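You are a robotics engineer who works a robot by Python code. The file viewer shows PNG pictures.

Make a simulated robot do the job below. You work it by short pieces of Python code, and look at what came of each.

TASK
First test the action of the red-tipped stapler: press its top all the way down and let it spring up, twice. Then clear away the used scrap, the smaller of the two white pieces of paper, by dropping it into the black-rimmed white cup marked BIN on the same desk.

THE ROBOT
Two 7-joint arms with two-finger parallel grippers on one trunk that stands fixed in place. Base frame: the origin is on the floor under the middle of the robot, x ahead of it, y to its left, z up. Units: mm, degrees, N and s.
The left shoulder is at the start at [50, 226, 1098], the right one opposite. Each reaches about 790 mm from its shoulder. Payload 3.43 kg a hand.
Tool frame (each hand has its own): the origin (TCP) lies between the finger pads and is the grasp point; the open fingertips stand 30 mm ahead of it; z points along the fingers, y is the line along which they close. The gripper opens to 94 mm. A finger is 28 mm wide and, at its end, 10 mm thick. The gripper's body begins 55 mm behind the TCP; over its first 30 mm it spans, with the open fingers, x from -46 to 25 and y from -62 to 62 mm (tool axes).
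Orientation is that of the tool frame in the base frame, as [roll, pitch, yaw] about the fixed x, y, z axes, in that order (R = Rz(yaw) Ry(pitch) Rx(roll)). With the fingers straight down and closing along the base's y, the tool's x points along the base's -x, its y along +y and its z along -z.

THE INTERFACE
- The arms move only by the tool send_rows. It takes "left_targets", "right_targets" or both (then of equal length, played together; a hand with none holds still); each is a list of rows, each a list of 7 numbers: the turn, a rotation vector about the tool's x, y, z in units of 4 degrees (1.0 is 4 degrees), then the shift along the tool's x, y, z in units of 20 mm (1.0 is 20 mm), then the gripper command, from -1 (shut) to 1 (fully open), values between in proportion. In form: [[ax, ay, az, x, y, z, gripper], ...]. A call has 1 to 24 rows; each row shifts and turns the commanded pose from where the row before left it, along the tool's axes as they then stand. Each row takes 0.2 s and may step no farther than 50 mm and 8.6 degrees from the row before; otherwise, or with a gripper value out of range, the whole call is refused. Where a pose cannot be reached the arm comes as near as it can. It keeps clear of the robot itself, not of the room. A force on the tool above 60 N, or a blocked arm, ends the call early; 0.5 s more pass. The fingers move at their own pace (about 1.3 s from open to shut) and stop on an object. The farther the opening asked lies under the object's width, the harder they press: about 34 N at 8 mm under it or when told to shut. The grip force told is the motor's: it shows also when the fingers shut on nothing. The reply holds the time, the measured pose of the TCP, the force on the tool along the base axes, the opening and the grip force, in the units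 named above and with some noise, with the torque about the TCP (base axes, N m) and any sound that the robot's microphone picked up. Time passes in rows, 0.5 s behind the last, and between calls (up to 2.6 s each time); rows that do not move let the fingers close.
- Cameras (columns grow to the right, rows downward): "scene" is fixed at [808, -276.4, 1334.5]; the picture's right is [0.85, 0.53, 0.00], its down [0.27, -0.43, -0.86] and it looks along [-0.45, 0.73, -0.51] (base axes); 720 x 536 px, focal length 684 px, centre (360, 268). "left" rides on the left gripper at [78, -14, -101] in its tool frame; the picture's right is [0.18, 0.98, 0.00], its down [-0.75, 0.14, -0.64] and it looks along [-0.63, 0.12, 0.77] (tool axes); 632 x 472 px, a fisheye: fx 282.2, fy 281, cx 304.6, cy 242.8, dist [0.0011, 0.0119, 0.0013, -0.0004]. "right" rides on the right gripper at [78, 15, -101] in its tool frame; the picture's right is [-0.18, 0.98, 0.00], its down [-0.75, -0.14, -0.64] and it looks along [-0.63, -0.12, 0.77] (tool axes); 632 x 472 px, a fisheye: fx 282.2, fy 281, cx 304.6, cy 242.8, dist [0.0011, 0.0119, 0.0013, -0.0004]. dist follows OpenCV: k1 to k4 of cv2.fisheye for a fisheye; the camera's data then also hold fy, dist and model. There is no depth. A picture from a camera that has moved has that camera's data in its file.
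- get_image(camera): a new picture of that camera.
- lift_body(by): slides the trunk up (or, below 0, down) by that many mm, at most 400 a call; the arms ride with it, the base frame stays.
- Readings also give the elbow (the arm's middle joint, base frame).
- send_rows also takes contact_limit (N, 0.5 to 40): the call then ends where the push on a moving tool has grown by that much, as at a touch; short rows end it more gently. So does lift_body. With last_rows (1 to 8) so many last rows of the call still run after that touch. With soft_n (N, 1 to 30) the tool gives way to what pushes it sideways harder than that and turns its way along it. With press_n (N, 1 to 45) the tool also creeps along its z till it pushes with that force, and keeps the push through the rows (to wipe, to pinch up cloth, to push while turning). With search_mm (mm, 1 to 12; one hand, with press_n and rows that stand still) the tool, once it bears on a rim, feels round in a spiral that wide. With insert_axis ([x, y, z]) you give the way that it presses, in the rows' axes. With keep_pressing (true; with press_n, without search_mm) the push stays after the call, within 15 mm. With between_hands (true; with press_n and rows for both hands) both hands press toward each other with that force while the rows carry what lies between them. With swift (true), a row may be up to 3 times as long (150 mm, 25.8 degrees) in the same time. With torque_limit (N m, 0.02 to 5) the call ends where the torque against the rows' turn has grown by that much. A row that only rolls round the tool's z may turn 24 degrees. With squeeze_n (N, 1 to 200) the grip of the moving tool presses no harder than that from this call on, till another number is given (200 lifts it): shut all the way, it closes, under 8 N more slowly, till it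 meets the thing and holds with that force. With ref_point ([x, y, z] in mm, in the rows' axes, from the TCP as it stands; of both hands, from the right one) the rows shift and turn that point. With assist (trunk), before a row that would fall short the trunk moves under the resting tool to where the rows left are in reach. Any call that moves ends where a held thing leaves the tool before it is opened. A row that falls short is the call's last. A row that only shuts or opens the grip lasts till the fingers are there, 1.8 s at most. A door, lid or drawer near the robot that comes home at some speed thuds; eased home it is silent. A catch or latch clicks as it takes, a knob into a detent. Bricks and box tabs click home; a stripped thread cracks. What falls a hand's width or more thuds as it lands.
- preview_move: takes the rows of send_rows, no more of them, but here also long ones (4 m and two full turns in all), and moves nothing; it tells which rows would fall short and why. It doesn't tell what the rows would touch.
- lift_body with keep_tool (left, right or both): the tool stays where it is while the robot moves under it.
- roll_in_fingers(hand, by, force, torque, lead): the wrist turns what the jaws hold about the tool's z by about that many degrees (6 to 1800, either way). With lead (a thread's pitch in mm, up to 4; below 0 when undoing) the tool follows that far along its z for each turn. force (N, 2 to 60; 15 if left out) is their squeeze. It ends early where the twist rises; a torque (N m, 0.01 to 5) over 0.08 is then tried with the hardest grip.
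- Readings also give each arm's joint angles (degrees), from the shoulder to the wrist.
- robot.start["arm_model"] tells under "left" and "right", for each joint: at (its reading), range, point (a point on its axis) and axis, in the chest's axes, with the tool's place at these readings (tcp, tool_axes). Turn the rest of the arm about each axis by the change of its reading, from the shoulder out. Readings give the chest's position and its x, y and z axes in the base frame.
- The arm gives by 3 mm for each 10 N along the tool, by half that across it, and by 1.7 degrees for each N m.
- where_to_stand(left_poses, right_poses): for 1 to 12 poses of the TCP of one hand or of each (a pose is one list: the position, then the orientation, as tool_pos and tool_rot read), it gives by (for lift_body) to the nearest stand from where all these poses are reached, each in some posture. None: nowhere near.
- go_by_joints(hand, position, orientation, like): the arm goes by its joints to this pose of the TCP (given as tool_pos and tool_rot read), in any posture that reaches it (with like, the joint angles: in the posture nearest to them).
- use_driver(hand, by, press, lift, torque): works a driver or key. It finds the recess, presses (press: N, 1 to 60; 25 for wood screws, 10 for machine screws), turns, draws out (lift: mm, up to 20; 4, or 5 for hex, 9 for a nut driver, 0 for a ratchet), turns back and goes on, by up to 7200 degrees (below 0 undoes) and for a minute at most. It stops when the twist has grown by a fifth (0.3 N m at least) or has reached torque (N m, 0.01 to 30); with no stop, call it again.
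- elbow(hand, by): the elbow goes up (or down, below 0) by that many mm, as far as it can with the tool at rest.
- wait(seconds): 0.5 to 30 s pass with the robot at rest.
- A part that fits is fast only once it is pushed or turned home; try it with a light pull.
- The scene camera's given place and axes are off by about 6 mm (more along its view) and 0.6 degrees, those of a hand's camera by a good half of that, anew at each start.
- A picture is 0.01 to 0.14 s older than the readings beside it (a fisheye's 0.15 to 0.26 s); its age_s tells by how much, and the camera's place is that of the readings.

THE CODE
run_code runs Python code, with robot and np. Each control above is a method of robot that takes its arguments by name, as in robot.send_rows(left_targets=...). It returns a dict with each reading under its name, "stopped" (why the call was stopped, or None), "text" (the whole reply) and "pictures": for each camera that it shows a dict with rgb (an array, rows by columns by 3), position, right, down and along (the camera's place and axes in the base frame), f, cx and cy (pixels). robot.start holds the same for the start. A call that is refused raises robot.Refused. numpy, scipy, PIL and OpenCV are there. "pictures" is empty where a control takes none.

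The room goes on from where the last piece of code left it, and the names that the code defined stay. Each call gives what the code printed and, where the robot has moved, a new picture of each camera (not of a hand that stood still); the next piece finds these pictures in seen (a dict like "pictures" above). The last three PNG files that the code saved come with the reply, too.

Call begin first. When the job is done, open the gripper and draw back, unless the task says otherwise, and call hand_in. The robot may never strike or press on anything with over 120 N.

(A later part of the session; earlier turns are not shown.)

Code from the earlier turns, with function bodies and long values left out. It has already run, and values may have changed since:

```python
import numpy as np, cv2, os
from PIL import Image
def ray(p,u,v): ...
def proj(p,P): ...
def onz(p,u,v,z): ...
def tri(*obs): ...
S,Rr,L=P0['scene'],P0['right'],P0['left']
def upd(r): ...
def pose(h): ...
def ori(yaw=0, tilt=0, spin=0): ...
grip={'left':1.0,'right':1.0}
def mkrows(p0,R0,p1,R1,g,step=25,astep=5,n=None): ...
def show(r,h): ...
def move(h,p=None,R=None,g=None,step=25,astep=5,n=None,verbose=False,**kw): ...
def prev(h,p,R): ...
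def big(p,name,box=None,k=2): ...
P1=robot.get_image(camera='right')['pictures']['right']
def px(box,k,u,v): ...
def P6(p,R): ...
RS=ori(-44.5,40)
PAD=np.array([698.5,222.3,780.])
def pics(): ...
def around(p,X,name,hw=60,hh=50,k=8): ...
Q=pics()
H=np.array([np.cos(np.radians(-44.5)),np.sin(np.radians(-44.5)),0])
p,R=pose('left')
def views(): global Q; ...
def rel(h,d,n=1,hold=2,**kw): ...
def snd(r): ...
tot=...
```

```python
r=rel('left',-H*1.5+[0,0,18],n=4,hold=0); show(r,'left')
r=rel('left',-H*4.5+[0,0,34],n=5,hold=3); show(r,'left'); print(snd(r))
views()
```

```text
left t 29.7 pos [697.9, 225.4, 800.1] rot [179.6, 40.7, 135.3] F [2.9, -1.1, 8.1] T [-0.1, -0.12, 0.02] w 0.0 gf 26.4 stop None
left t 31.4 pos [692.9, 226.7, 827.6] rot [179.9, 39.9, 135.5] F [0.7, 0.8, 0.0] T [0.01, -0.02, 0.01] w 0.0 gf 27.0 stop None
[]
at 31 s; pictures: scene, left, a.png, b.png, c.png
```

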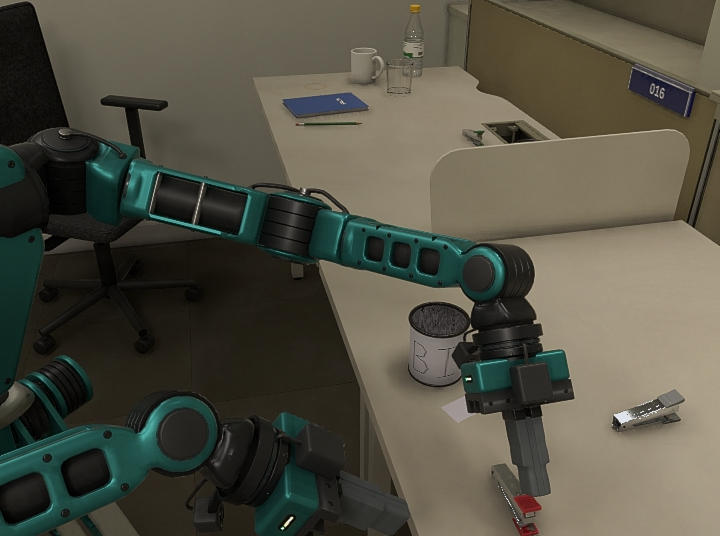

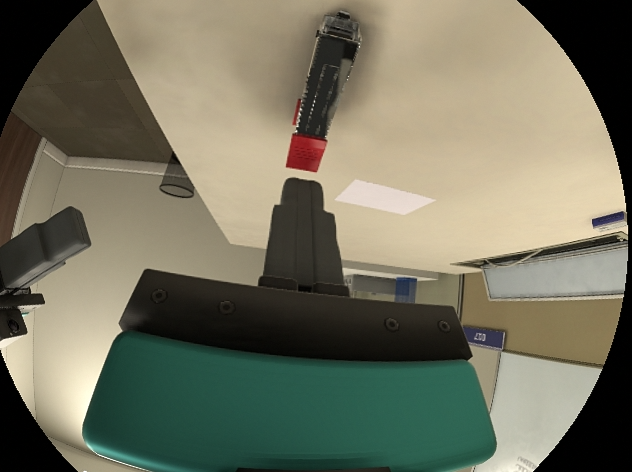

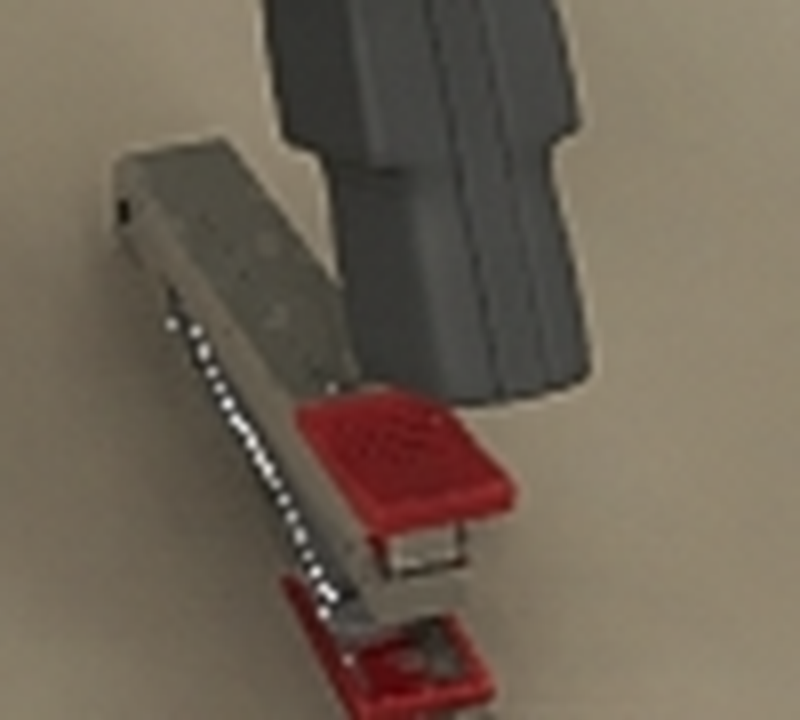

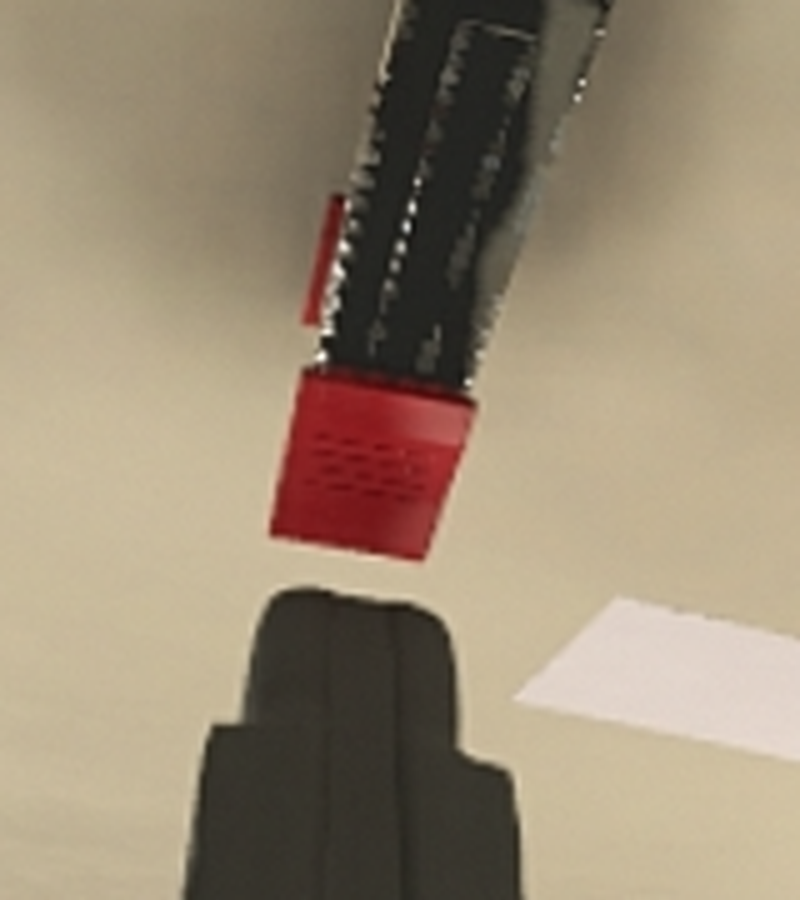

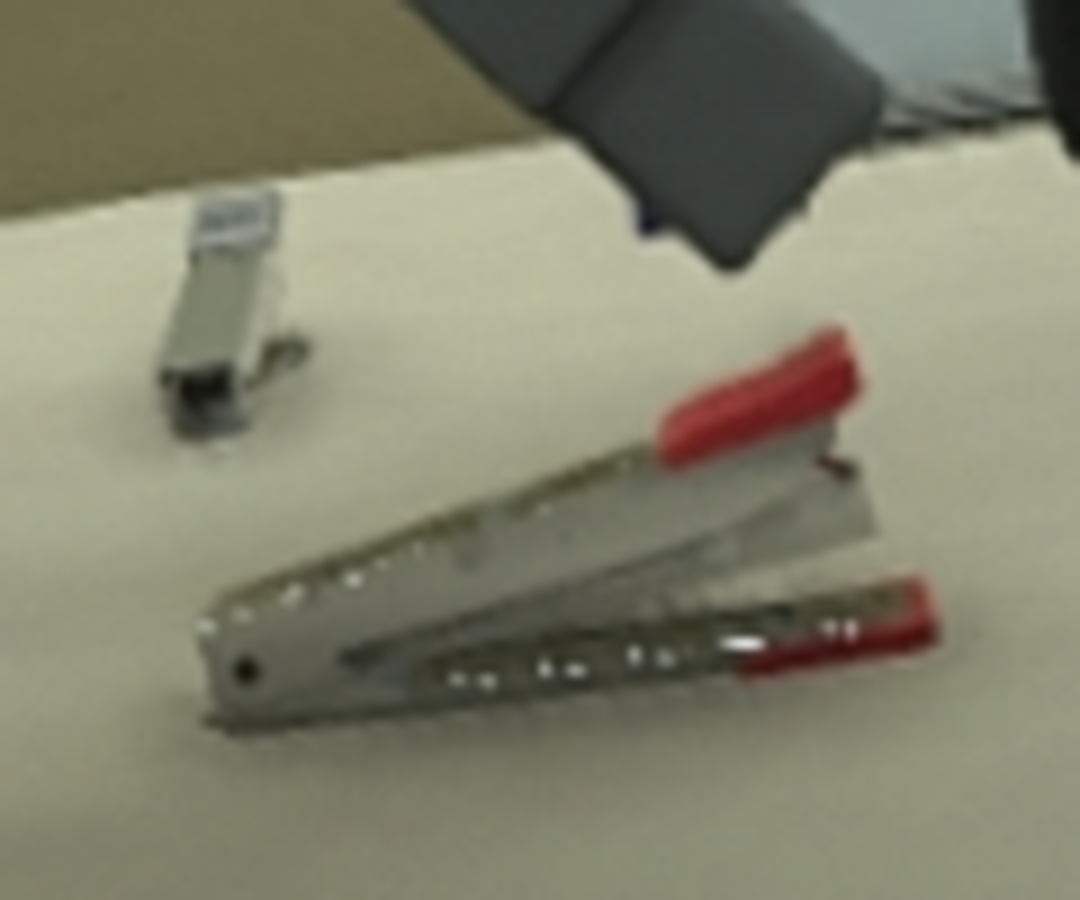

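```python
r=rel('left',H*1.0+[-0.7,-0.7,-14],n=5,hold=1); show(r,'left')
r=rel('left',H*3.5+[0,0,-18],n=6,hold=2); show(r,'left')
for i in range(5):
    r=rel('left',-H*0.2+[0,0,-4],n=2); show(r,'left')
    if r['left_contact_force'][2]>25 or r['stopped']: break
views()
```

```text
left t 32.8 pos [694.2, 226.2, 815.5] rot [179.8, 40.1, 135.4] F [-1.4, -0.4, 0.6] T [0.01, 0.0, 0.0] w 0.0 gf 26.6 stop None
left t 34.5 pos [696.8, 224.1, 801.4] rot [179.7, 40.6, 135.3] F [-0.4, 0.1, 7.4] T [-0.05, -0.03, 0.04] w 0.0 gf 26.1 stop None
left t 35.4 pos [696.6, 223.6, 799.3] rot [179.7, 40.6, 135.3] F [0.1, 0.2, 10.1] T [-0.06, -0.07, -0.03] w 0.0 gf 26.2 stop None
left t 36.3 pos [696.5, 223.8, 799.0] rot [179.4, 41.2, 135.1] F [0.3, -1.0, 15.0] T [-0.11, -0.09, -0.01] w 0.0 gf 26.1 stop None
left t 37.2 pos [696.4, 223.9, 798.9] rot [179.4, 41.4, 135.1] F [-0.6, -0.2, 20.6] T [-0.18, -0.1, -0.01] w 0.0 gf 26.6 stop None
left t 38.1 pos [696.3, 223.3, 799.6] rot [179.4, 41.7, 135.0] F [-1.6, 0.1, 26.7] T [-0.15, -0.1, -0.02] w 0.0 gf 26.5 stop None
at 38 s; pictures: scene, left, a.png, b.png, c.png
```

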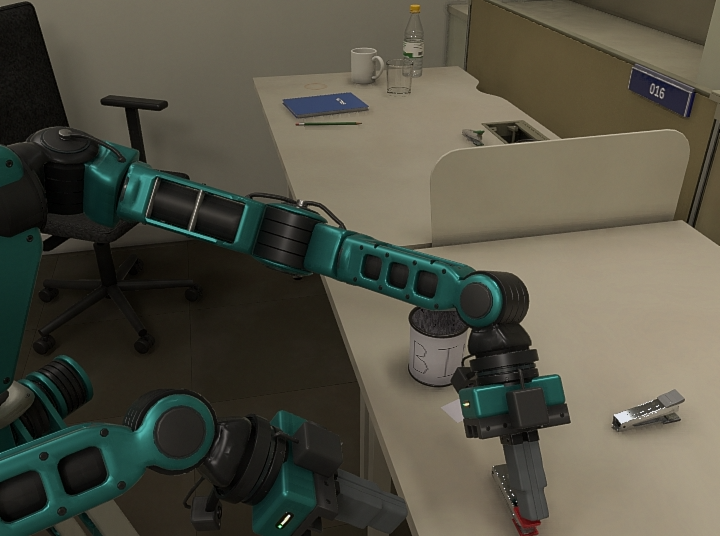

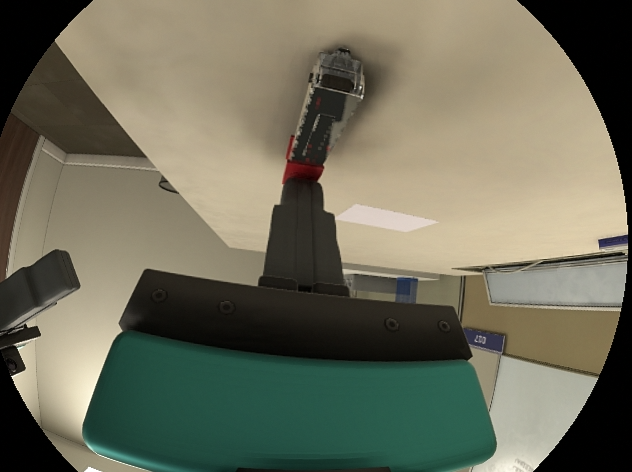

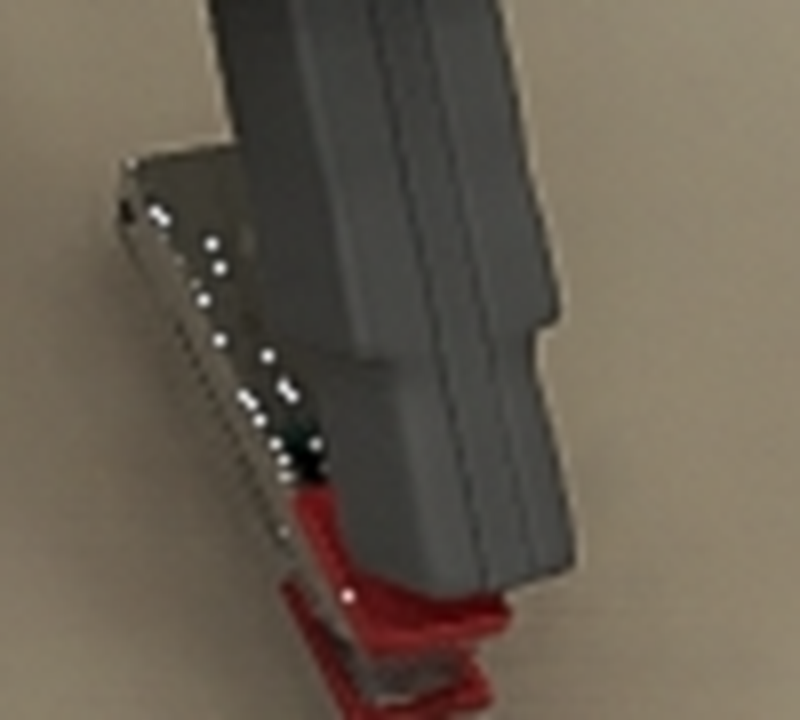

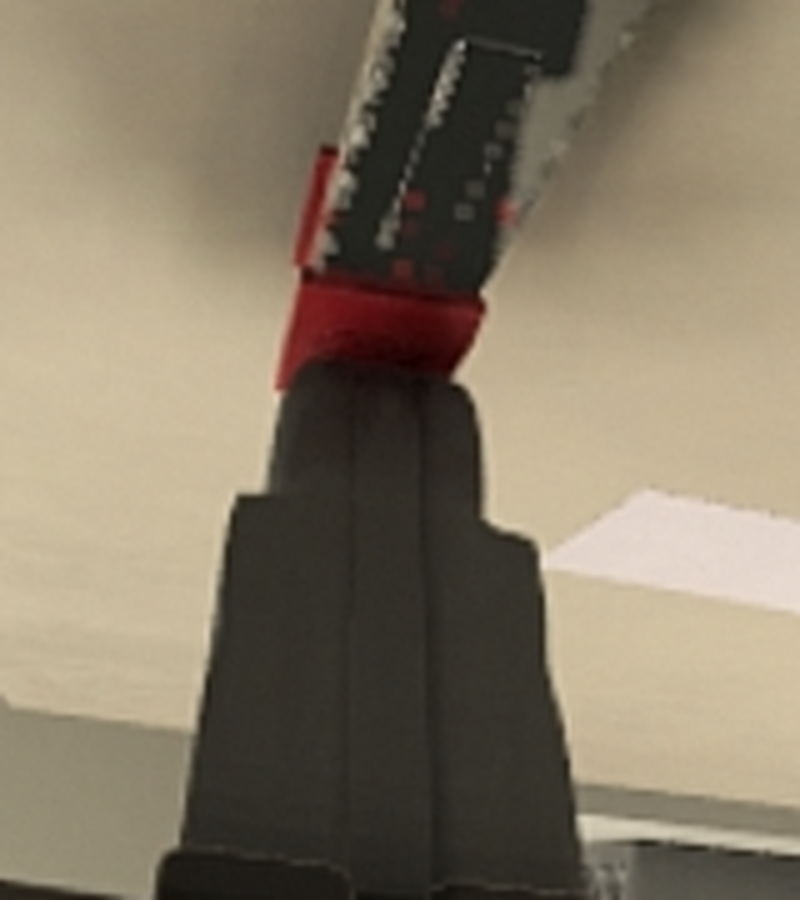

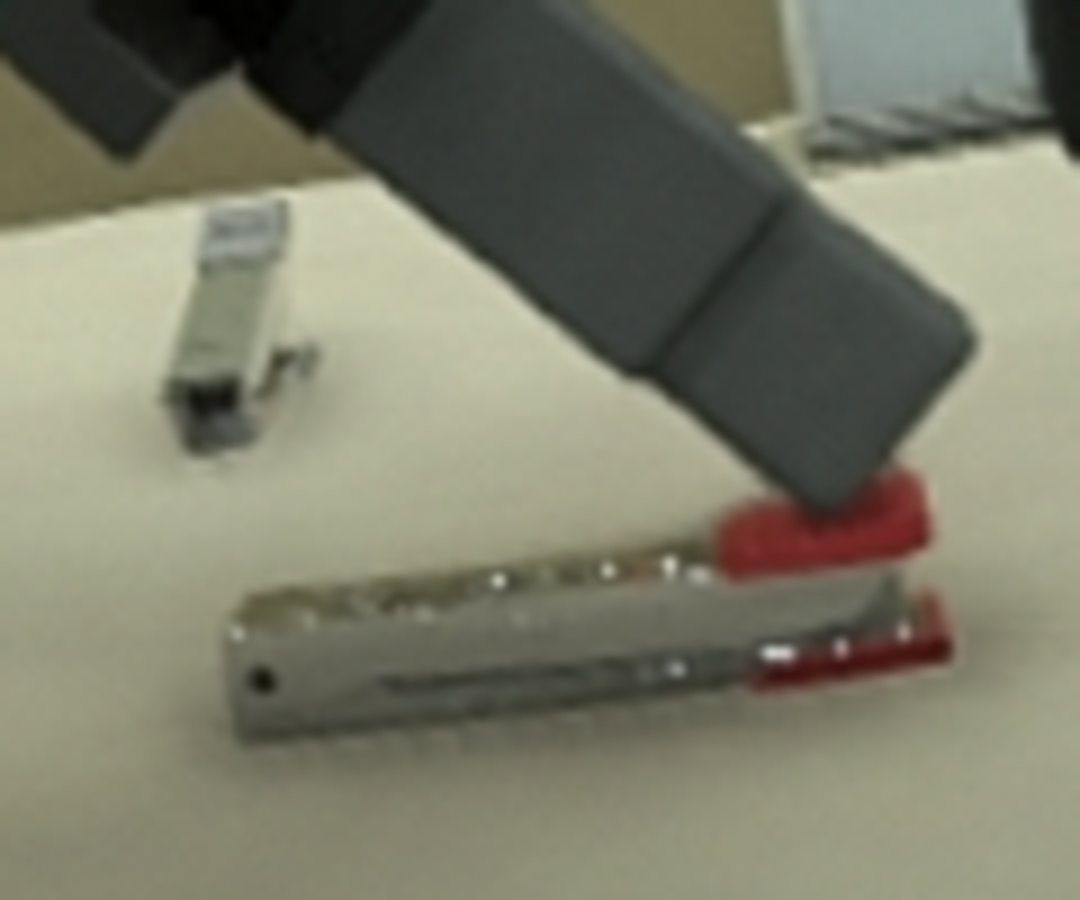

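```python
r=rel('left',H*0.5+[0,0,16],n=4,hold=0); show(r,'left')
r=rel('left',-H*5+[0,0,36],n=5,hold=3); show(r,'left'); print(snd(r))
views()
```

```text
left t 39.1 pos [697.3, 222.7, 801.0] rot [179.5, 40.6, 135.3] F [1.0, 2.1, 7.4] T [0.02, -0.04, -0.01] w 0.0 gf 26.8 stop None
left t 41.0 pos [693.5, 226.1, 831.4] rot [180.0, 39.8, 135.4] F [0.2, 0.2, -0.2] T [-0.02, 0.0, 0.03] w 0.0 gf 26.5 stop None
[]
at 41 s; pictures: scene, left, a.png, b.png, c.png
```

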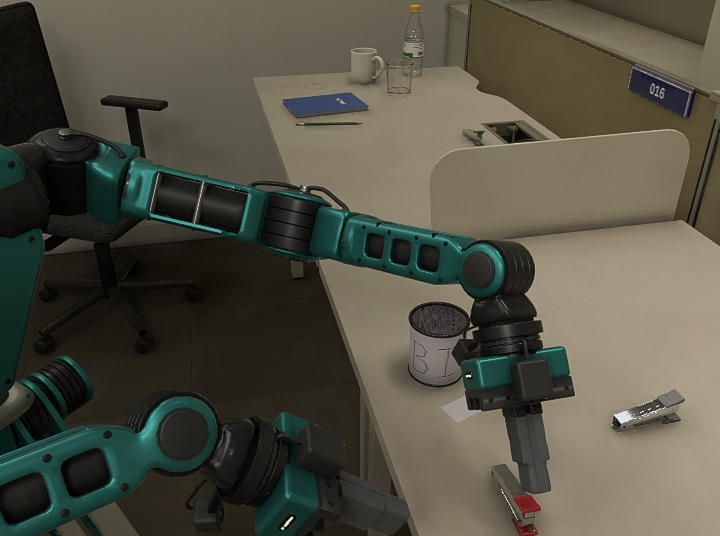

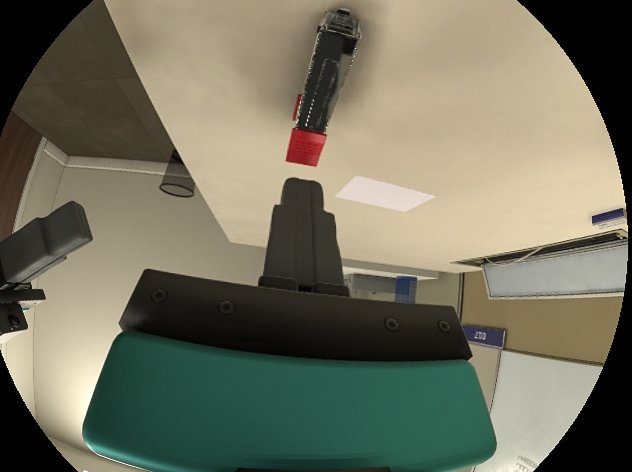

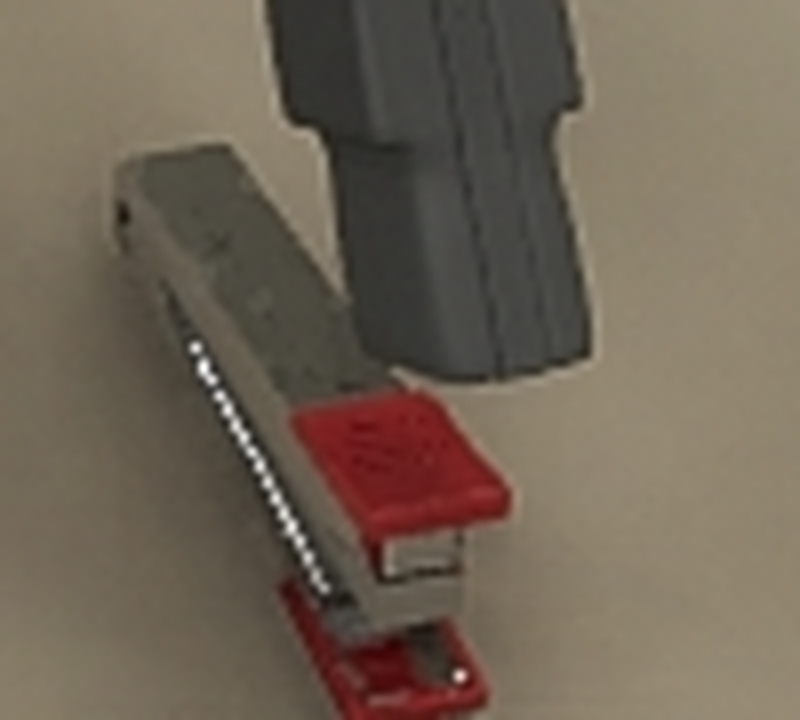

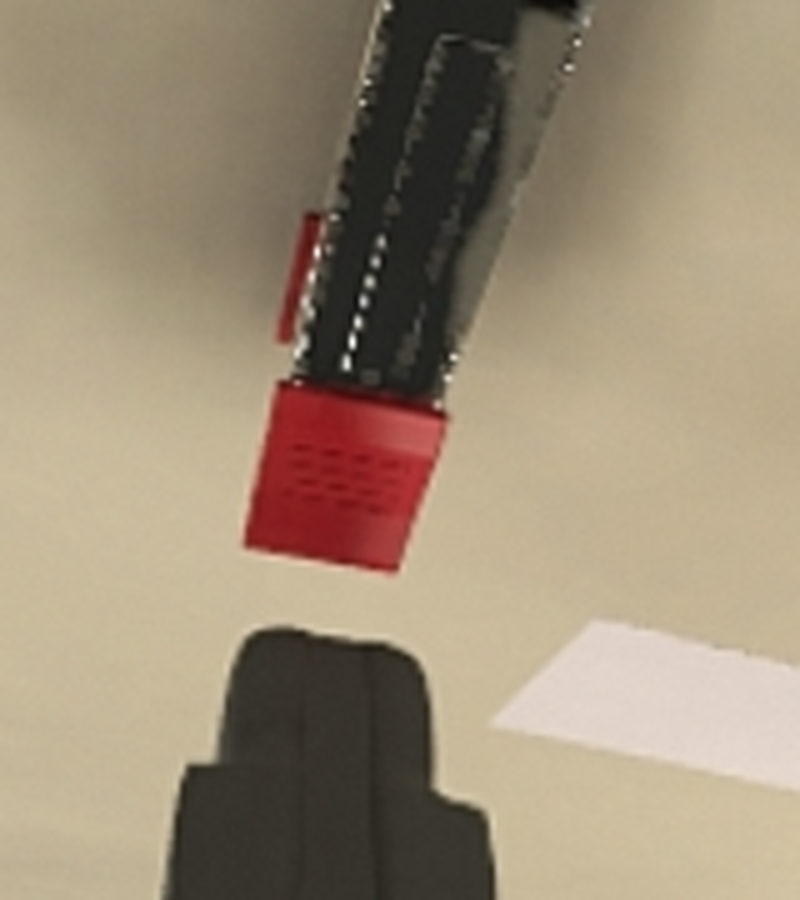

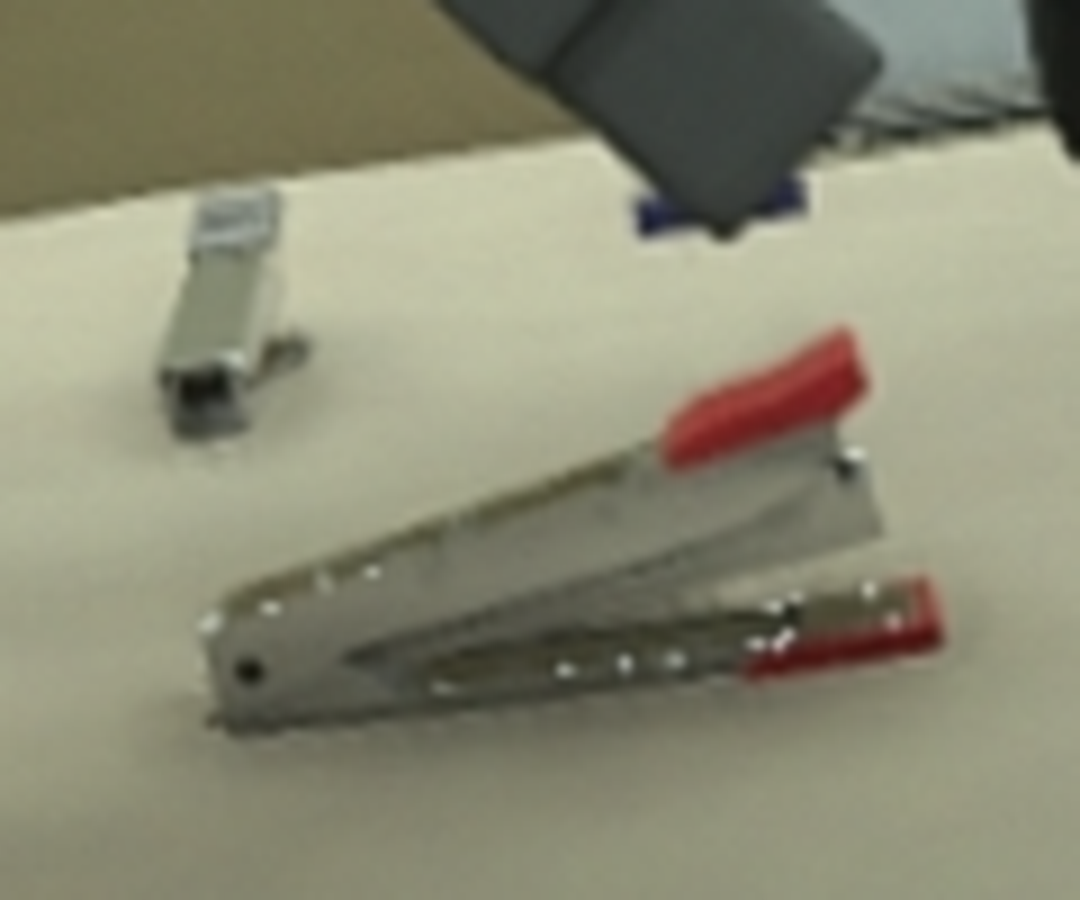

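```python
r=move('left',[670,250,880],RS,step=15)
RP=ori(-24,0)
prev('left',[575,345,880],RP)
r=move('left',[575,345,880],RP,g=0.3,step=15,astep=4,verbose=True)
L3=robot.get_image(camera='left')['pictures']['left']
big(L3,'a.png',(180,0,440,240),4)
```

```text
left t 42.3 pos [668.6, 250.3, 881.0] rot [179.9, 40.1, 135.4] F [0.1, -0.1, 0.6] T [-0.01, -0.02, -0.02] w 0.0 gf 26.2 stop None
every row is in reach
clock: 45.2
left_tool_pos: [576.9, 345.9, 881.6]
left_tool_rot: [179.8, 0.3, 156.4]
left_contact_force: [0.0, -0.8, 0.0]
left_ft_torque: [0.02, -0.01, -0.01]
left_width: 60.7
left_grasp_force: 0.0
left_joint angles: [84.7, 38.7, -63.0, 57.6, 73.2, -107.1, -8.3]
left_elbow: [300.9, 401.5, 989.1]
right_tool_pos: [600.0, 78.9, 850.9]
right_tool_rot: [-179.7, 55.1, -140.1]
right_contact_force: [-0.4, 0.0, 0.2]
right_ft_torque: [0.01, -0.01, -0.03]
right_width: 0.1
right_grasp_force: 23.9
right_joint angles: [84.4, 14.6, -89.9, 81.6, -130.0, 41.6, -136.2]
right_elbow: [348.0, -284.2, 972.8]
left joints allow a turn about the tool's z of: [160.0, -180.0]
trunk travel left (down, up): [-21.0, 245.0]
chest position: [-0.2, -0.1, 1003.0]
chest axes: [[1.0, 0.0, 0.0], [0.0, 1.0, 0.0], [0.0, 0.0, 1.0]]
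at 45 s; pictures: scene, left, a.png
```

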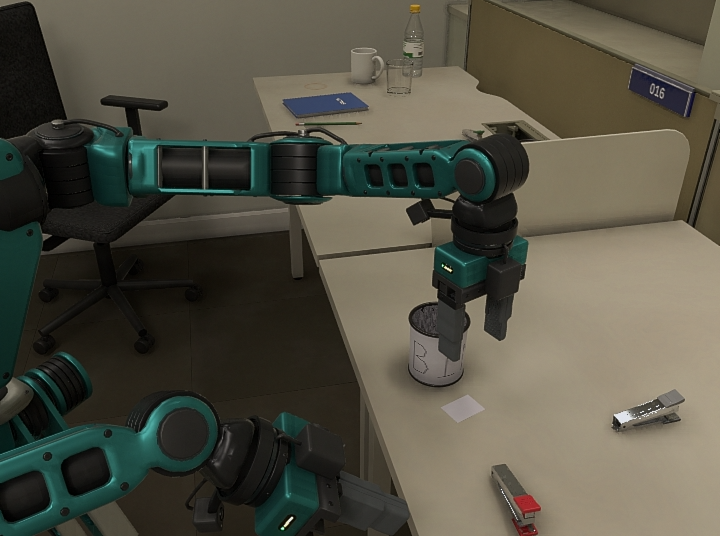

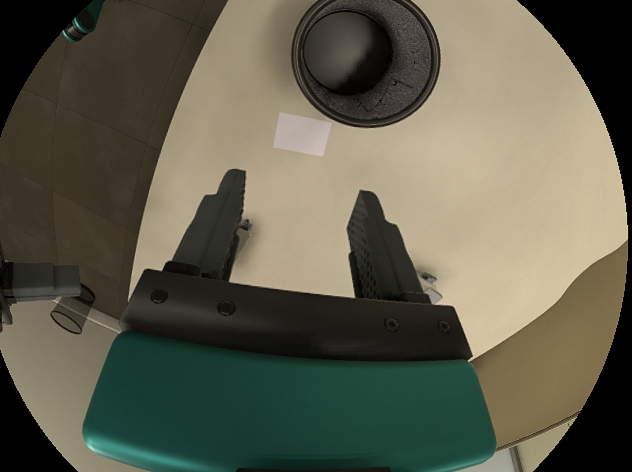

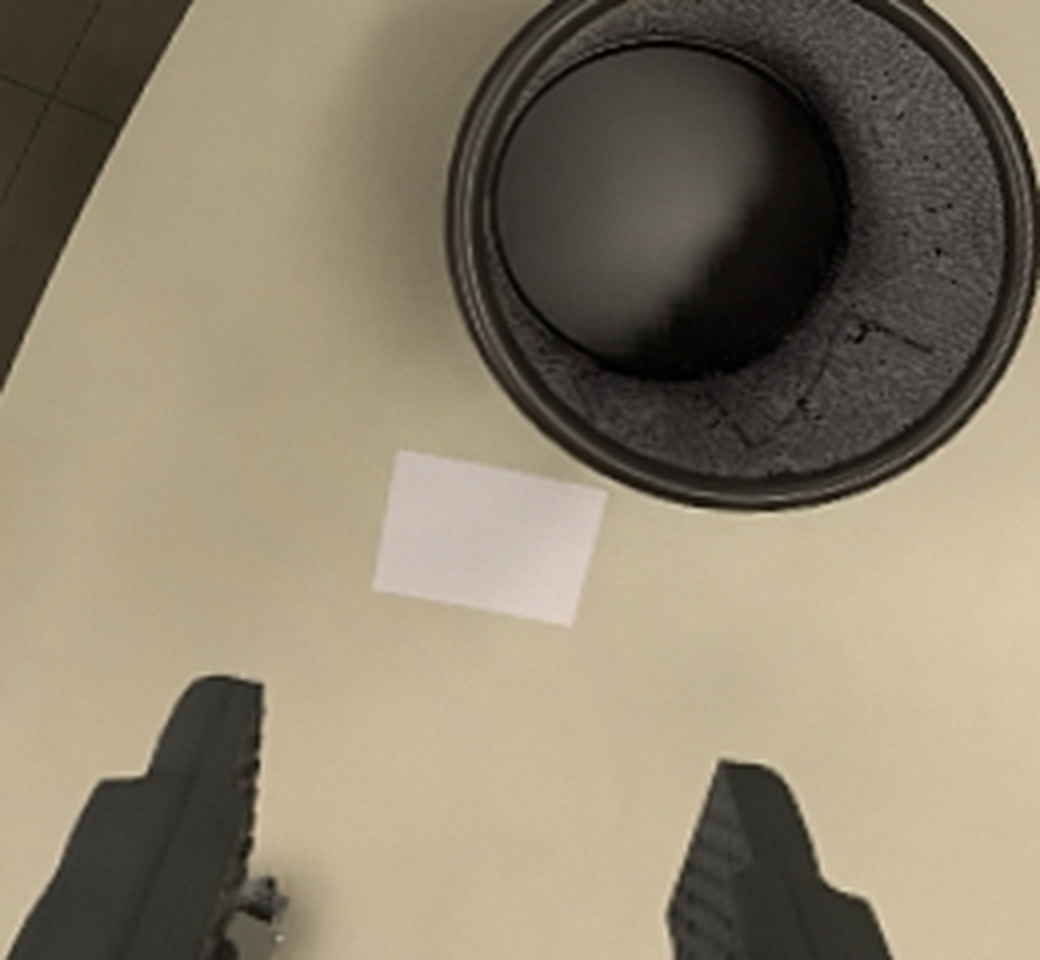

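```python
b3=(180,0)
cs={'c1':((398,450),(441,407.7),(946,89)),'c2':((607,491),(468,394.5),(971,122)),'c3':((571,627),(484.7,409),(938,143)),'c4':((373,589),(458,422.5),(913,113))}
CC=[]
for k,(a,b,d) in cs.items():
    X,e=tri((L3,*px(b3,4,*a)),(S,*b),(P1,d[0]/2-.5,d[1]/2-.5)); CC.append(X)
    print(k,X,np.array(e),onz(L3,*px(b3,4,*a),742))
CC=np.array(CC); print(CC.mean(0))
p,R=pose('left')
for sgn,uv in ((-1,(263,684)),(1,(720,760))):
    o,d=ray(L3,*px(b3,4,*uv)); ol=R.inv().apply(o-p); dl=R.inv().apply(d)
    print('tip corner in tool',ol+dl*(30-ol[2])/dl[2])
rim=np.array([onz(L3,*px(b3,4,*a),830) for a in [(445,220),(520,420),(610,483),(750,512),(920,462),(1035,200),(895,2),(548,2)]])
A_=np.c_[2*rim[:,:2],np.ones(len(rim))]; sol=np.linalg.lstsq(A_,(rim[:,:2]**2).sum(1),rcond=None)[0]
print('rim',sol[:2],np.sqrt(sol[2]+sol[0]**2+sol[1]**2))
print('edge',onz(L3,*px(b3,4,193,0),742),onz(L3,*px(b3,4,0,395),742),onz(L3,146,200,742))
```

```text
c1 [549.2 331.9 747.2] [2.2 2.2 2.5] [548.2 330.4 742. ]
c2 [567.4 372.6 747.1] [2.  2.4 2.7] [567.3 371.4 742. ]
c3 [597.  358.6 747.1] [1.8 1.9 2.5] [597.6 357.4 742. ]
c4 [578.6 318.5 747.8] [2.6 2.3 2.9] [578.1 316.4 742. ]
[573.  345.4 747.3]
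tip corner in tool [ 15.1 -33.8  30. ]
tip corner in tool [14.9 26.7 30. ]
rim [510.  393.9] 38.86752198394738
edge [442.8 316.8 742. ] [509.  250.2 742. ] [595.  163.4 742. ]
at 45 s; pictures: none, as the robot has not moved
```

```python
def gw(w): return float(np.clip(w/94*2-1,-1,1))
RP=ori(-25.2,0)
r=move('left',[576,346.5,840],RP,g=gw(56),step=10,contact_limit=4)
r=move('left',[575.5,346.8,788],RP,step=8,contact_limit=4)
PC=np.array([575,347,742.])
def views2():
    global Q
    Q=pics()
    around(Q['scene'],PC+[0,0,20],'a.png',70,60,7)
    big(Q['left'],'b.png',(200,90,410,250),5)
    u,v=proj(Q['right'],PC+[0,0,25]); Image.fromarray(Q['right']['rgb']).crop((int(u-70),int(v-60),int(u+70),int(v+60))).rotate(180).resize((980,840),Image.LANCZOS).save('c.png')
views2()
```

```text
left t 47.3 pos [576.3, 344.5, 837.0] rot [-179.8, 0.0, 154.8] F [0.7, -0.6, -0.6] T [-0.04, 0.01, -0.01] w 55.8 gf 0.0 stop None
left t 49.7 pos [576.3, 348.3, 788.0] rot [-179.8, -0.4, 154.6] F [0.5, -0.3, -0.7] T [0.0, -0.04, 0.04] w 55.8 gf 0.1 stop None
at 50 s; pictures: scene, left, a.png, b.png, c.png
```

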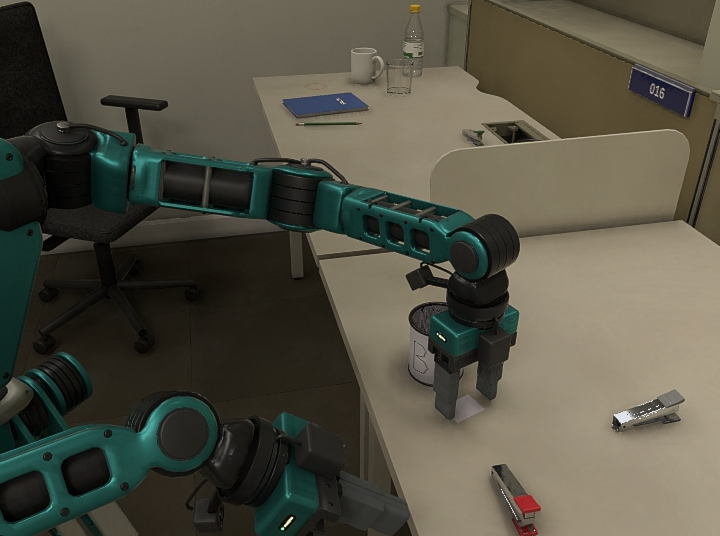

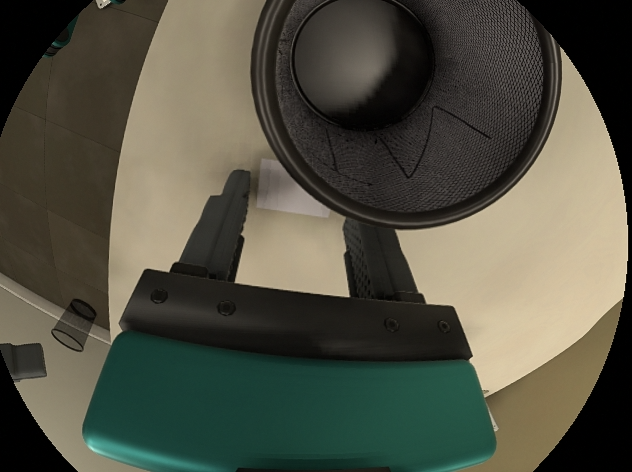

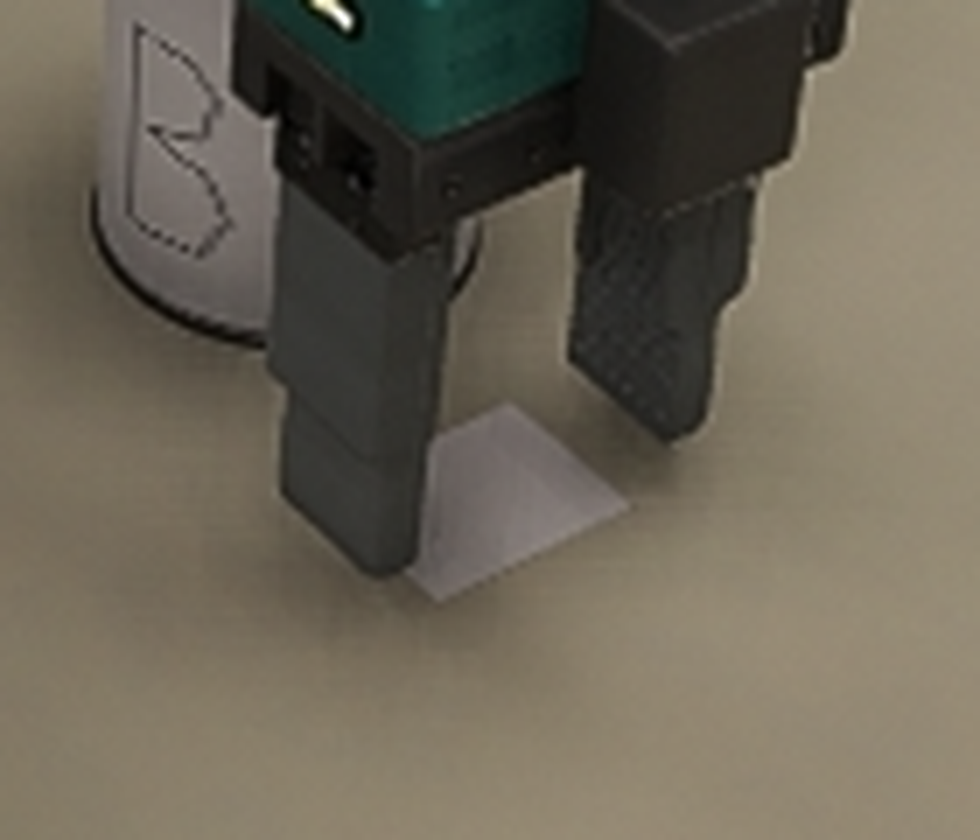

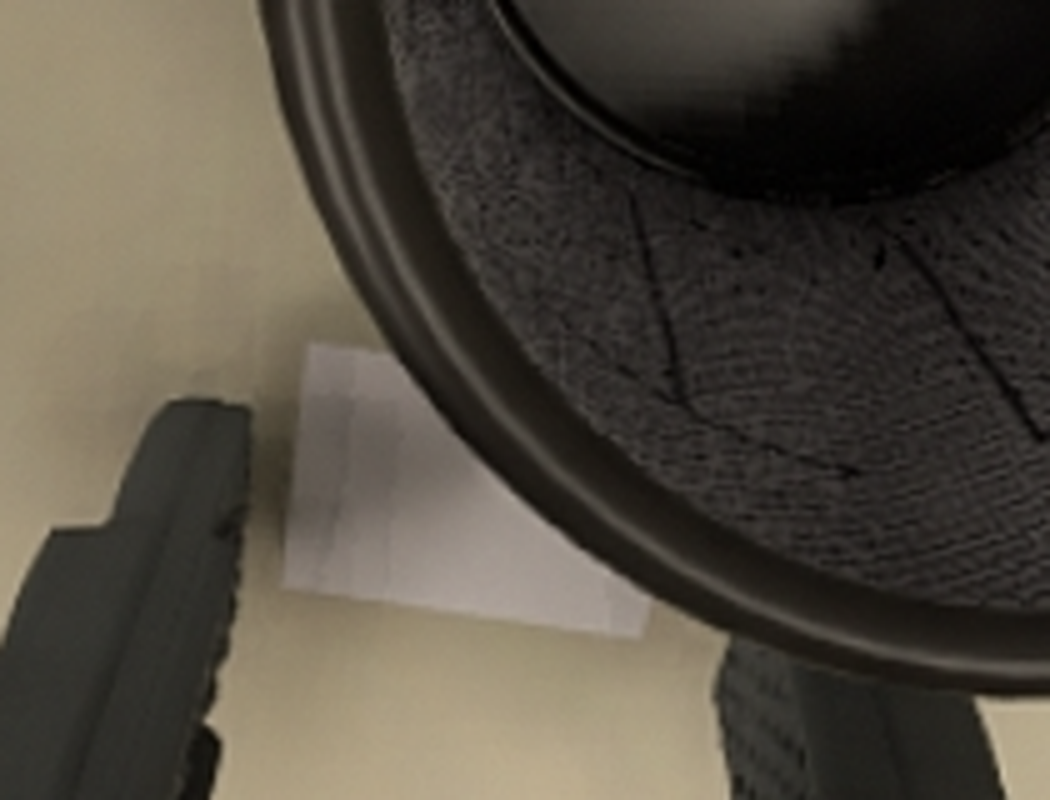

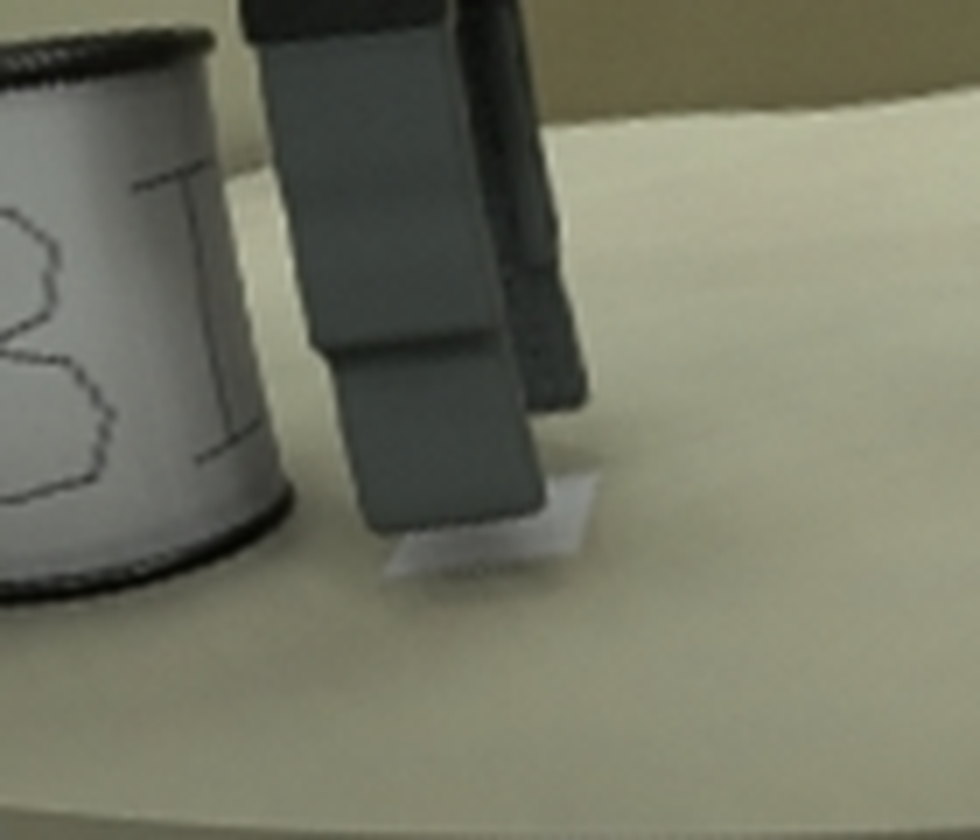

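```python
p,R=pose('left'); Lq=Q['left']
for uv in [(310,342),(282,587),(641,637)]:
    print(R.inv().apply(onz(Lq,*px((200,90),5,*uv),742)-p)+[-1,3.5,0])
r=move('left',[576.3,346.3,766],RP,step=2,contact_limit=2.5,verbose=True)
views2()
```

```text
[ 14.2 -24.6  46.2]
[-19.7 -24.8  46. ]
[-19.1  21.5  45.8]
clock: 51.6
left_tool_pos: [573.6, 348.9, 780.6]
left_tool_rot: [179.8, 0.0, 154.6]
left_contact_force: [-0.5, 0.2, 0.0]
left_ft_torque: [-0.03, 0.01, 0.01]
left_width: 55.8
left_grasp_force: 0.0
left_joint angles: [73.4, 40.0, -63.3, 59.5, 70.7, -96.9, -10.1]
left_elbow: [285.2, 406.8, 939.5]
right_tool_pos: [600.2, 79.8, 851.5]
right_tool_rot: [-179.7, 55.1, -140.1]
right_contact_force: [0.4, 0.2, 0.6]
right_ft_torque: [-0.04, 0.0, 0.0]
right_width: 0.1
right_grasp_force: 23.7
right_joint angles: [84.4, 14.6, -89.9, 81.6, -130.0, 41.6, -136.2]
right_elbow: [348.0, -284.2, 972.8]
left joints allow a turn about the tool's z of: [160.0, -190.0]
trunk travel left (down, up): [-30.0, 237.0]
chest position: [-0.2, -0.1, 1003.0]
chest axes: [[1.0, 0.0, 0.0001], [0.0, 1.0, 0.0], [-0.0001, 0.0, 1.0]]
stopped in row 7 (left hand): the force on the tool changed by as much as was asked; the commanded pose now lies on the row's line, as far along as the tool got
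at 52 s; pictures: scene, left, a.png, b.png, c.png
```

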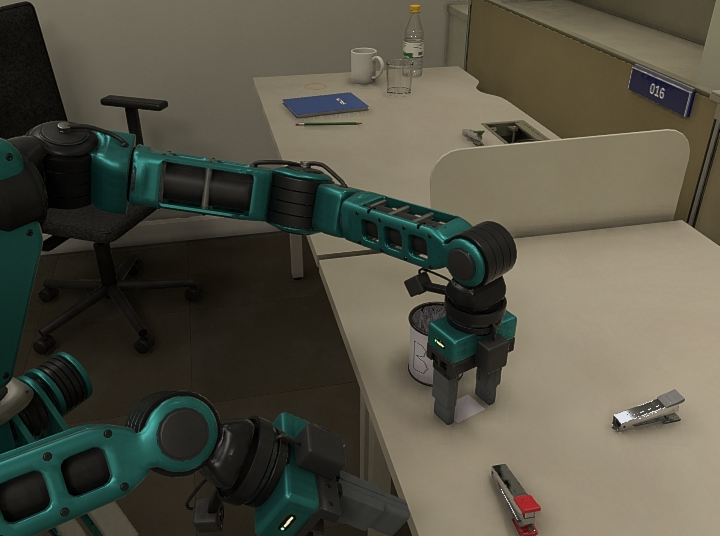

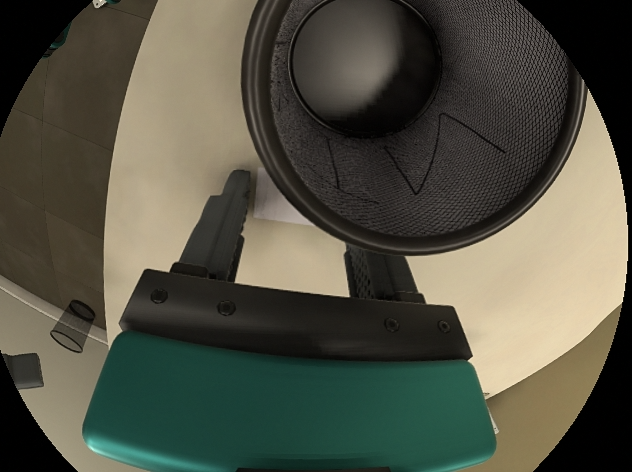

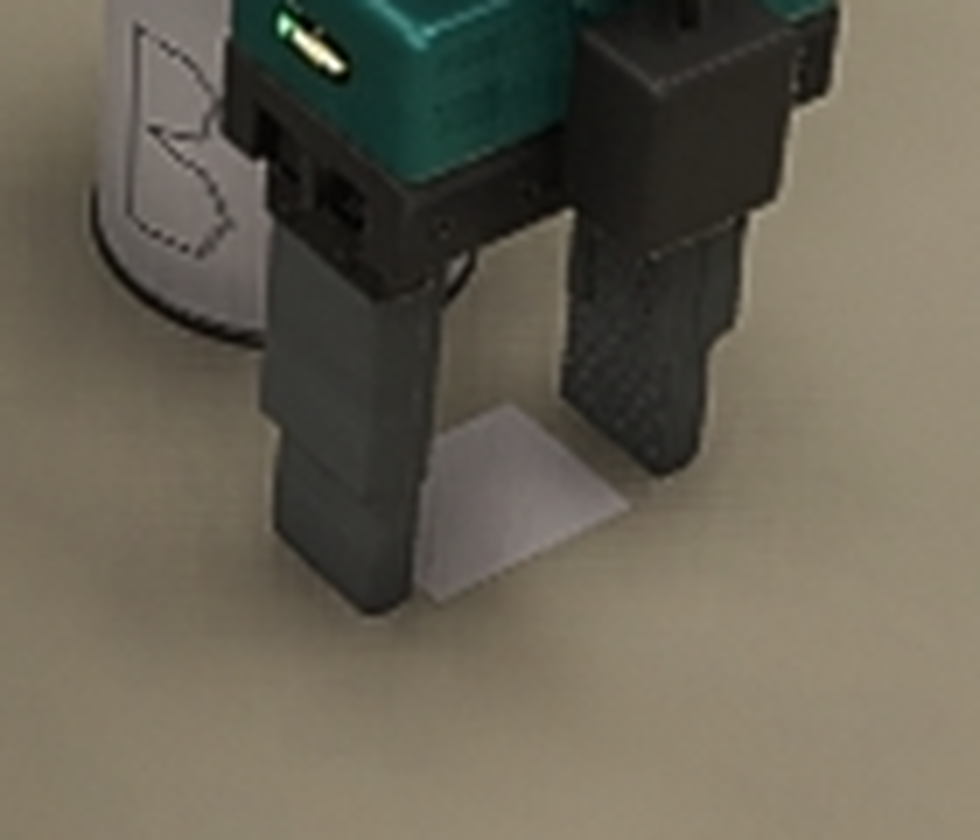

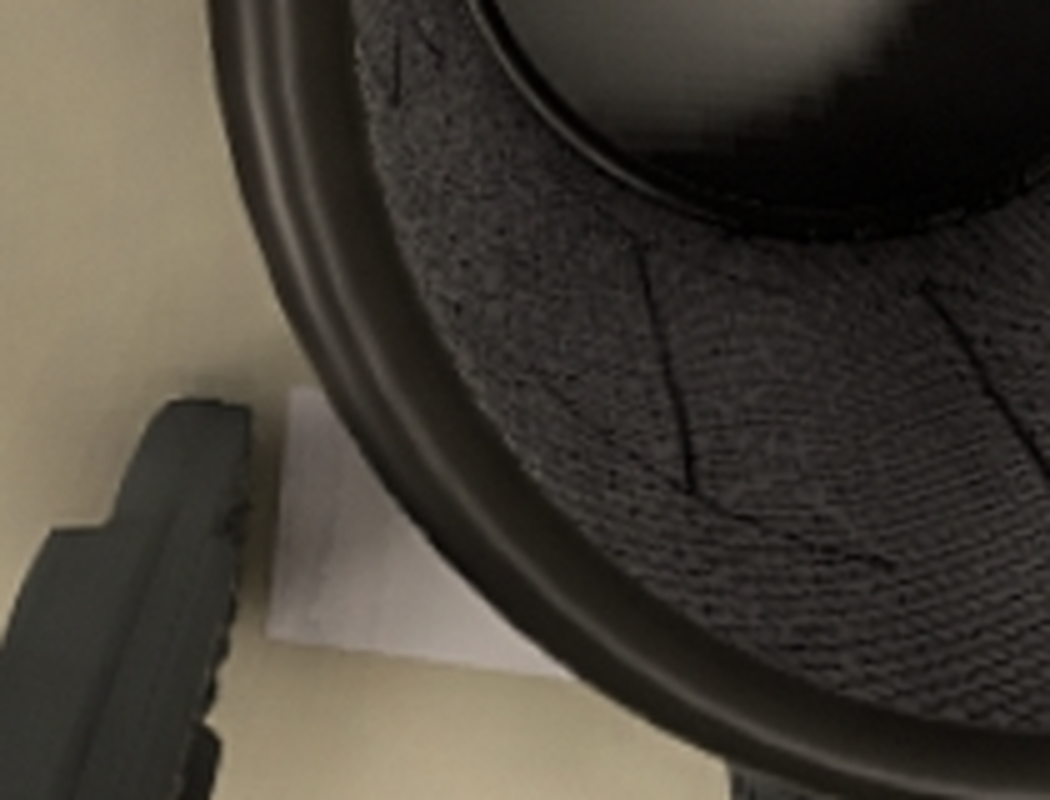

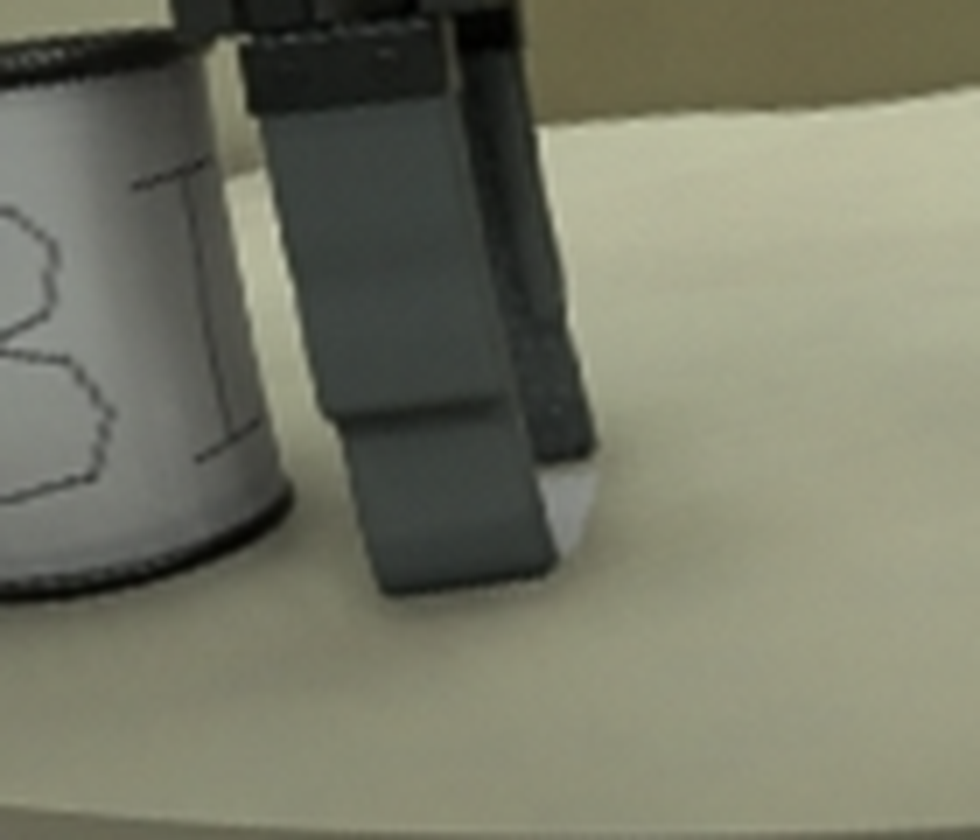

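```python
p,R=pose('left'); Lq=Q['left']
pts_=[(241,80),(255,150),(300,214),(350,244),(410,255),(480,240),(540,197),(580,125)]
for zz in (826,830,834,838):
    rim=np.array([onz(Lq,*a,zz) for a in pts_])
    A_=np.c_[2*rim[:,:2],np.ones(len(rim))]; sol=np.linalg.lstsq(A_,(rim[:,:2]**2).sum(1),rcond=None)[0]
    rim3=np.array([onz(L3,*px(b3,4,*a),zz) for a in [(445,220),(520,420),(610,483),(750,512),(920,462),(1035,200),(895,2),(548,2)]])
    A_=np.c_[2*rim3[:,:2],np.ones(len(rim3))]; s3=np.linalg.lstsq(A_,(rim3[:,:2]**2).sum(1),rcond=None)[0]
    print(zz,sol[:2],np.sqrt(sol[2]+sol[0]**2+sol[1]**2),'| L3',s3[:2],np.sqrt(s3[2]+s3[0]**2+s3[1]**2),'min tool x',R.inv().apply(rim-p)[:,0].min())
r=rel('left',[0.3,-1.2,1.5],n=1,hold=2); show(r,'left')
for i in range(6):
    r=rel('left',[0,0,-1.2],n=1,hold=3); show(r,'left')
    if r['left_contact_force'][2]>3.5: break
views2()
```

```text
826 [511.7 396.1] 42.581313871479914 | L3 [510.3 394.6] 39.89644381012426 min tool x 34.247850546198606
830 [510.6 394.1] 39.49571141703453 | L3 [510.  393.9] 38.86752198394738 min tool x 37.46772136871042
834 [509.4 392.2] 36.41010896259183 | L3 [509.6 393.1] 37.83860015776957 min tool x 40.68759219122213
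838 [508.3 390.2] 33.324506508144694 | L3 [509.3 392.3] 36.80967833158957 min tool x 43.907463013733846
left t 52.3 pos [574.8, 346.5, 780.6] rot [179.7, 0.0, 154.6] F [-0.2, 0.2, 0.2] T [0.02, 0.0, -0.03] w 55.8 gf 0.0 stop None
left t 53.2 pos [573.7, 346.6, 781.2] rot [179.8, 0.0, 154.6] F [-0.4, -0.2, -0.4] T [-0.04, -0.01, 0.03] w 55.8 gf 0.0 stop None
left t 54.1 pos [574.1, 346.4, 779.9] rot [179.8, 0.0, 154.6] F [-0.3, 0.6, 2.6] T [-0.06, 0.01, 0.01] w 55.5 gf 0.0 stop None
left t 55.0 pos [574.1, 346.5, 779.8] rot [179.9, 0.0, 154.6] F [0.2, 1.3, 4.4] T [-0.11, 0.04, 0.01] w 55.5 gf 0.0 stop None
at 55 s; pictures: scene, a.png, b.png, c.png
```

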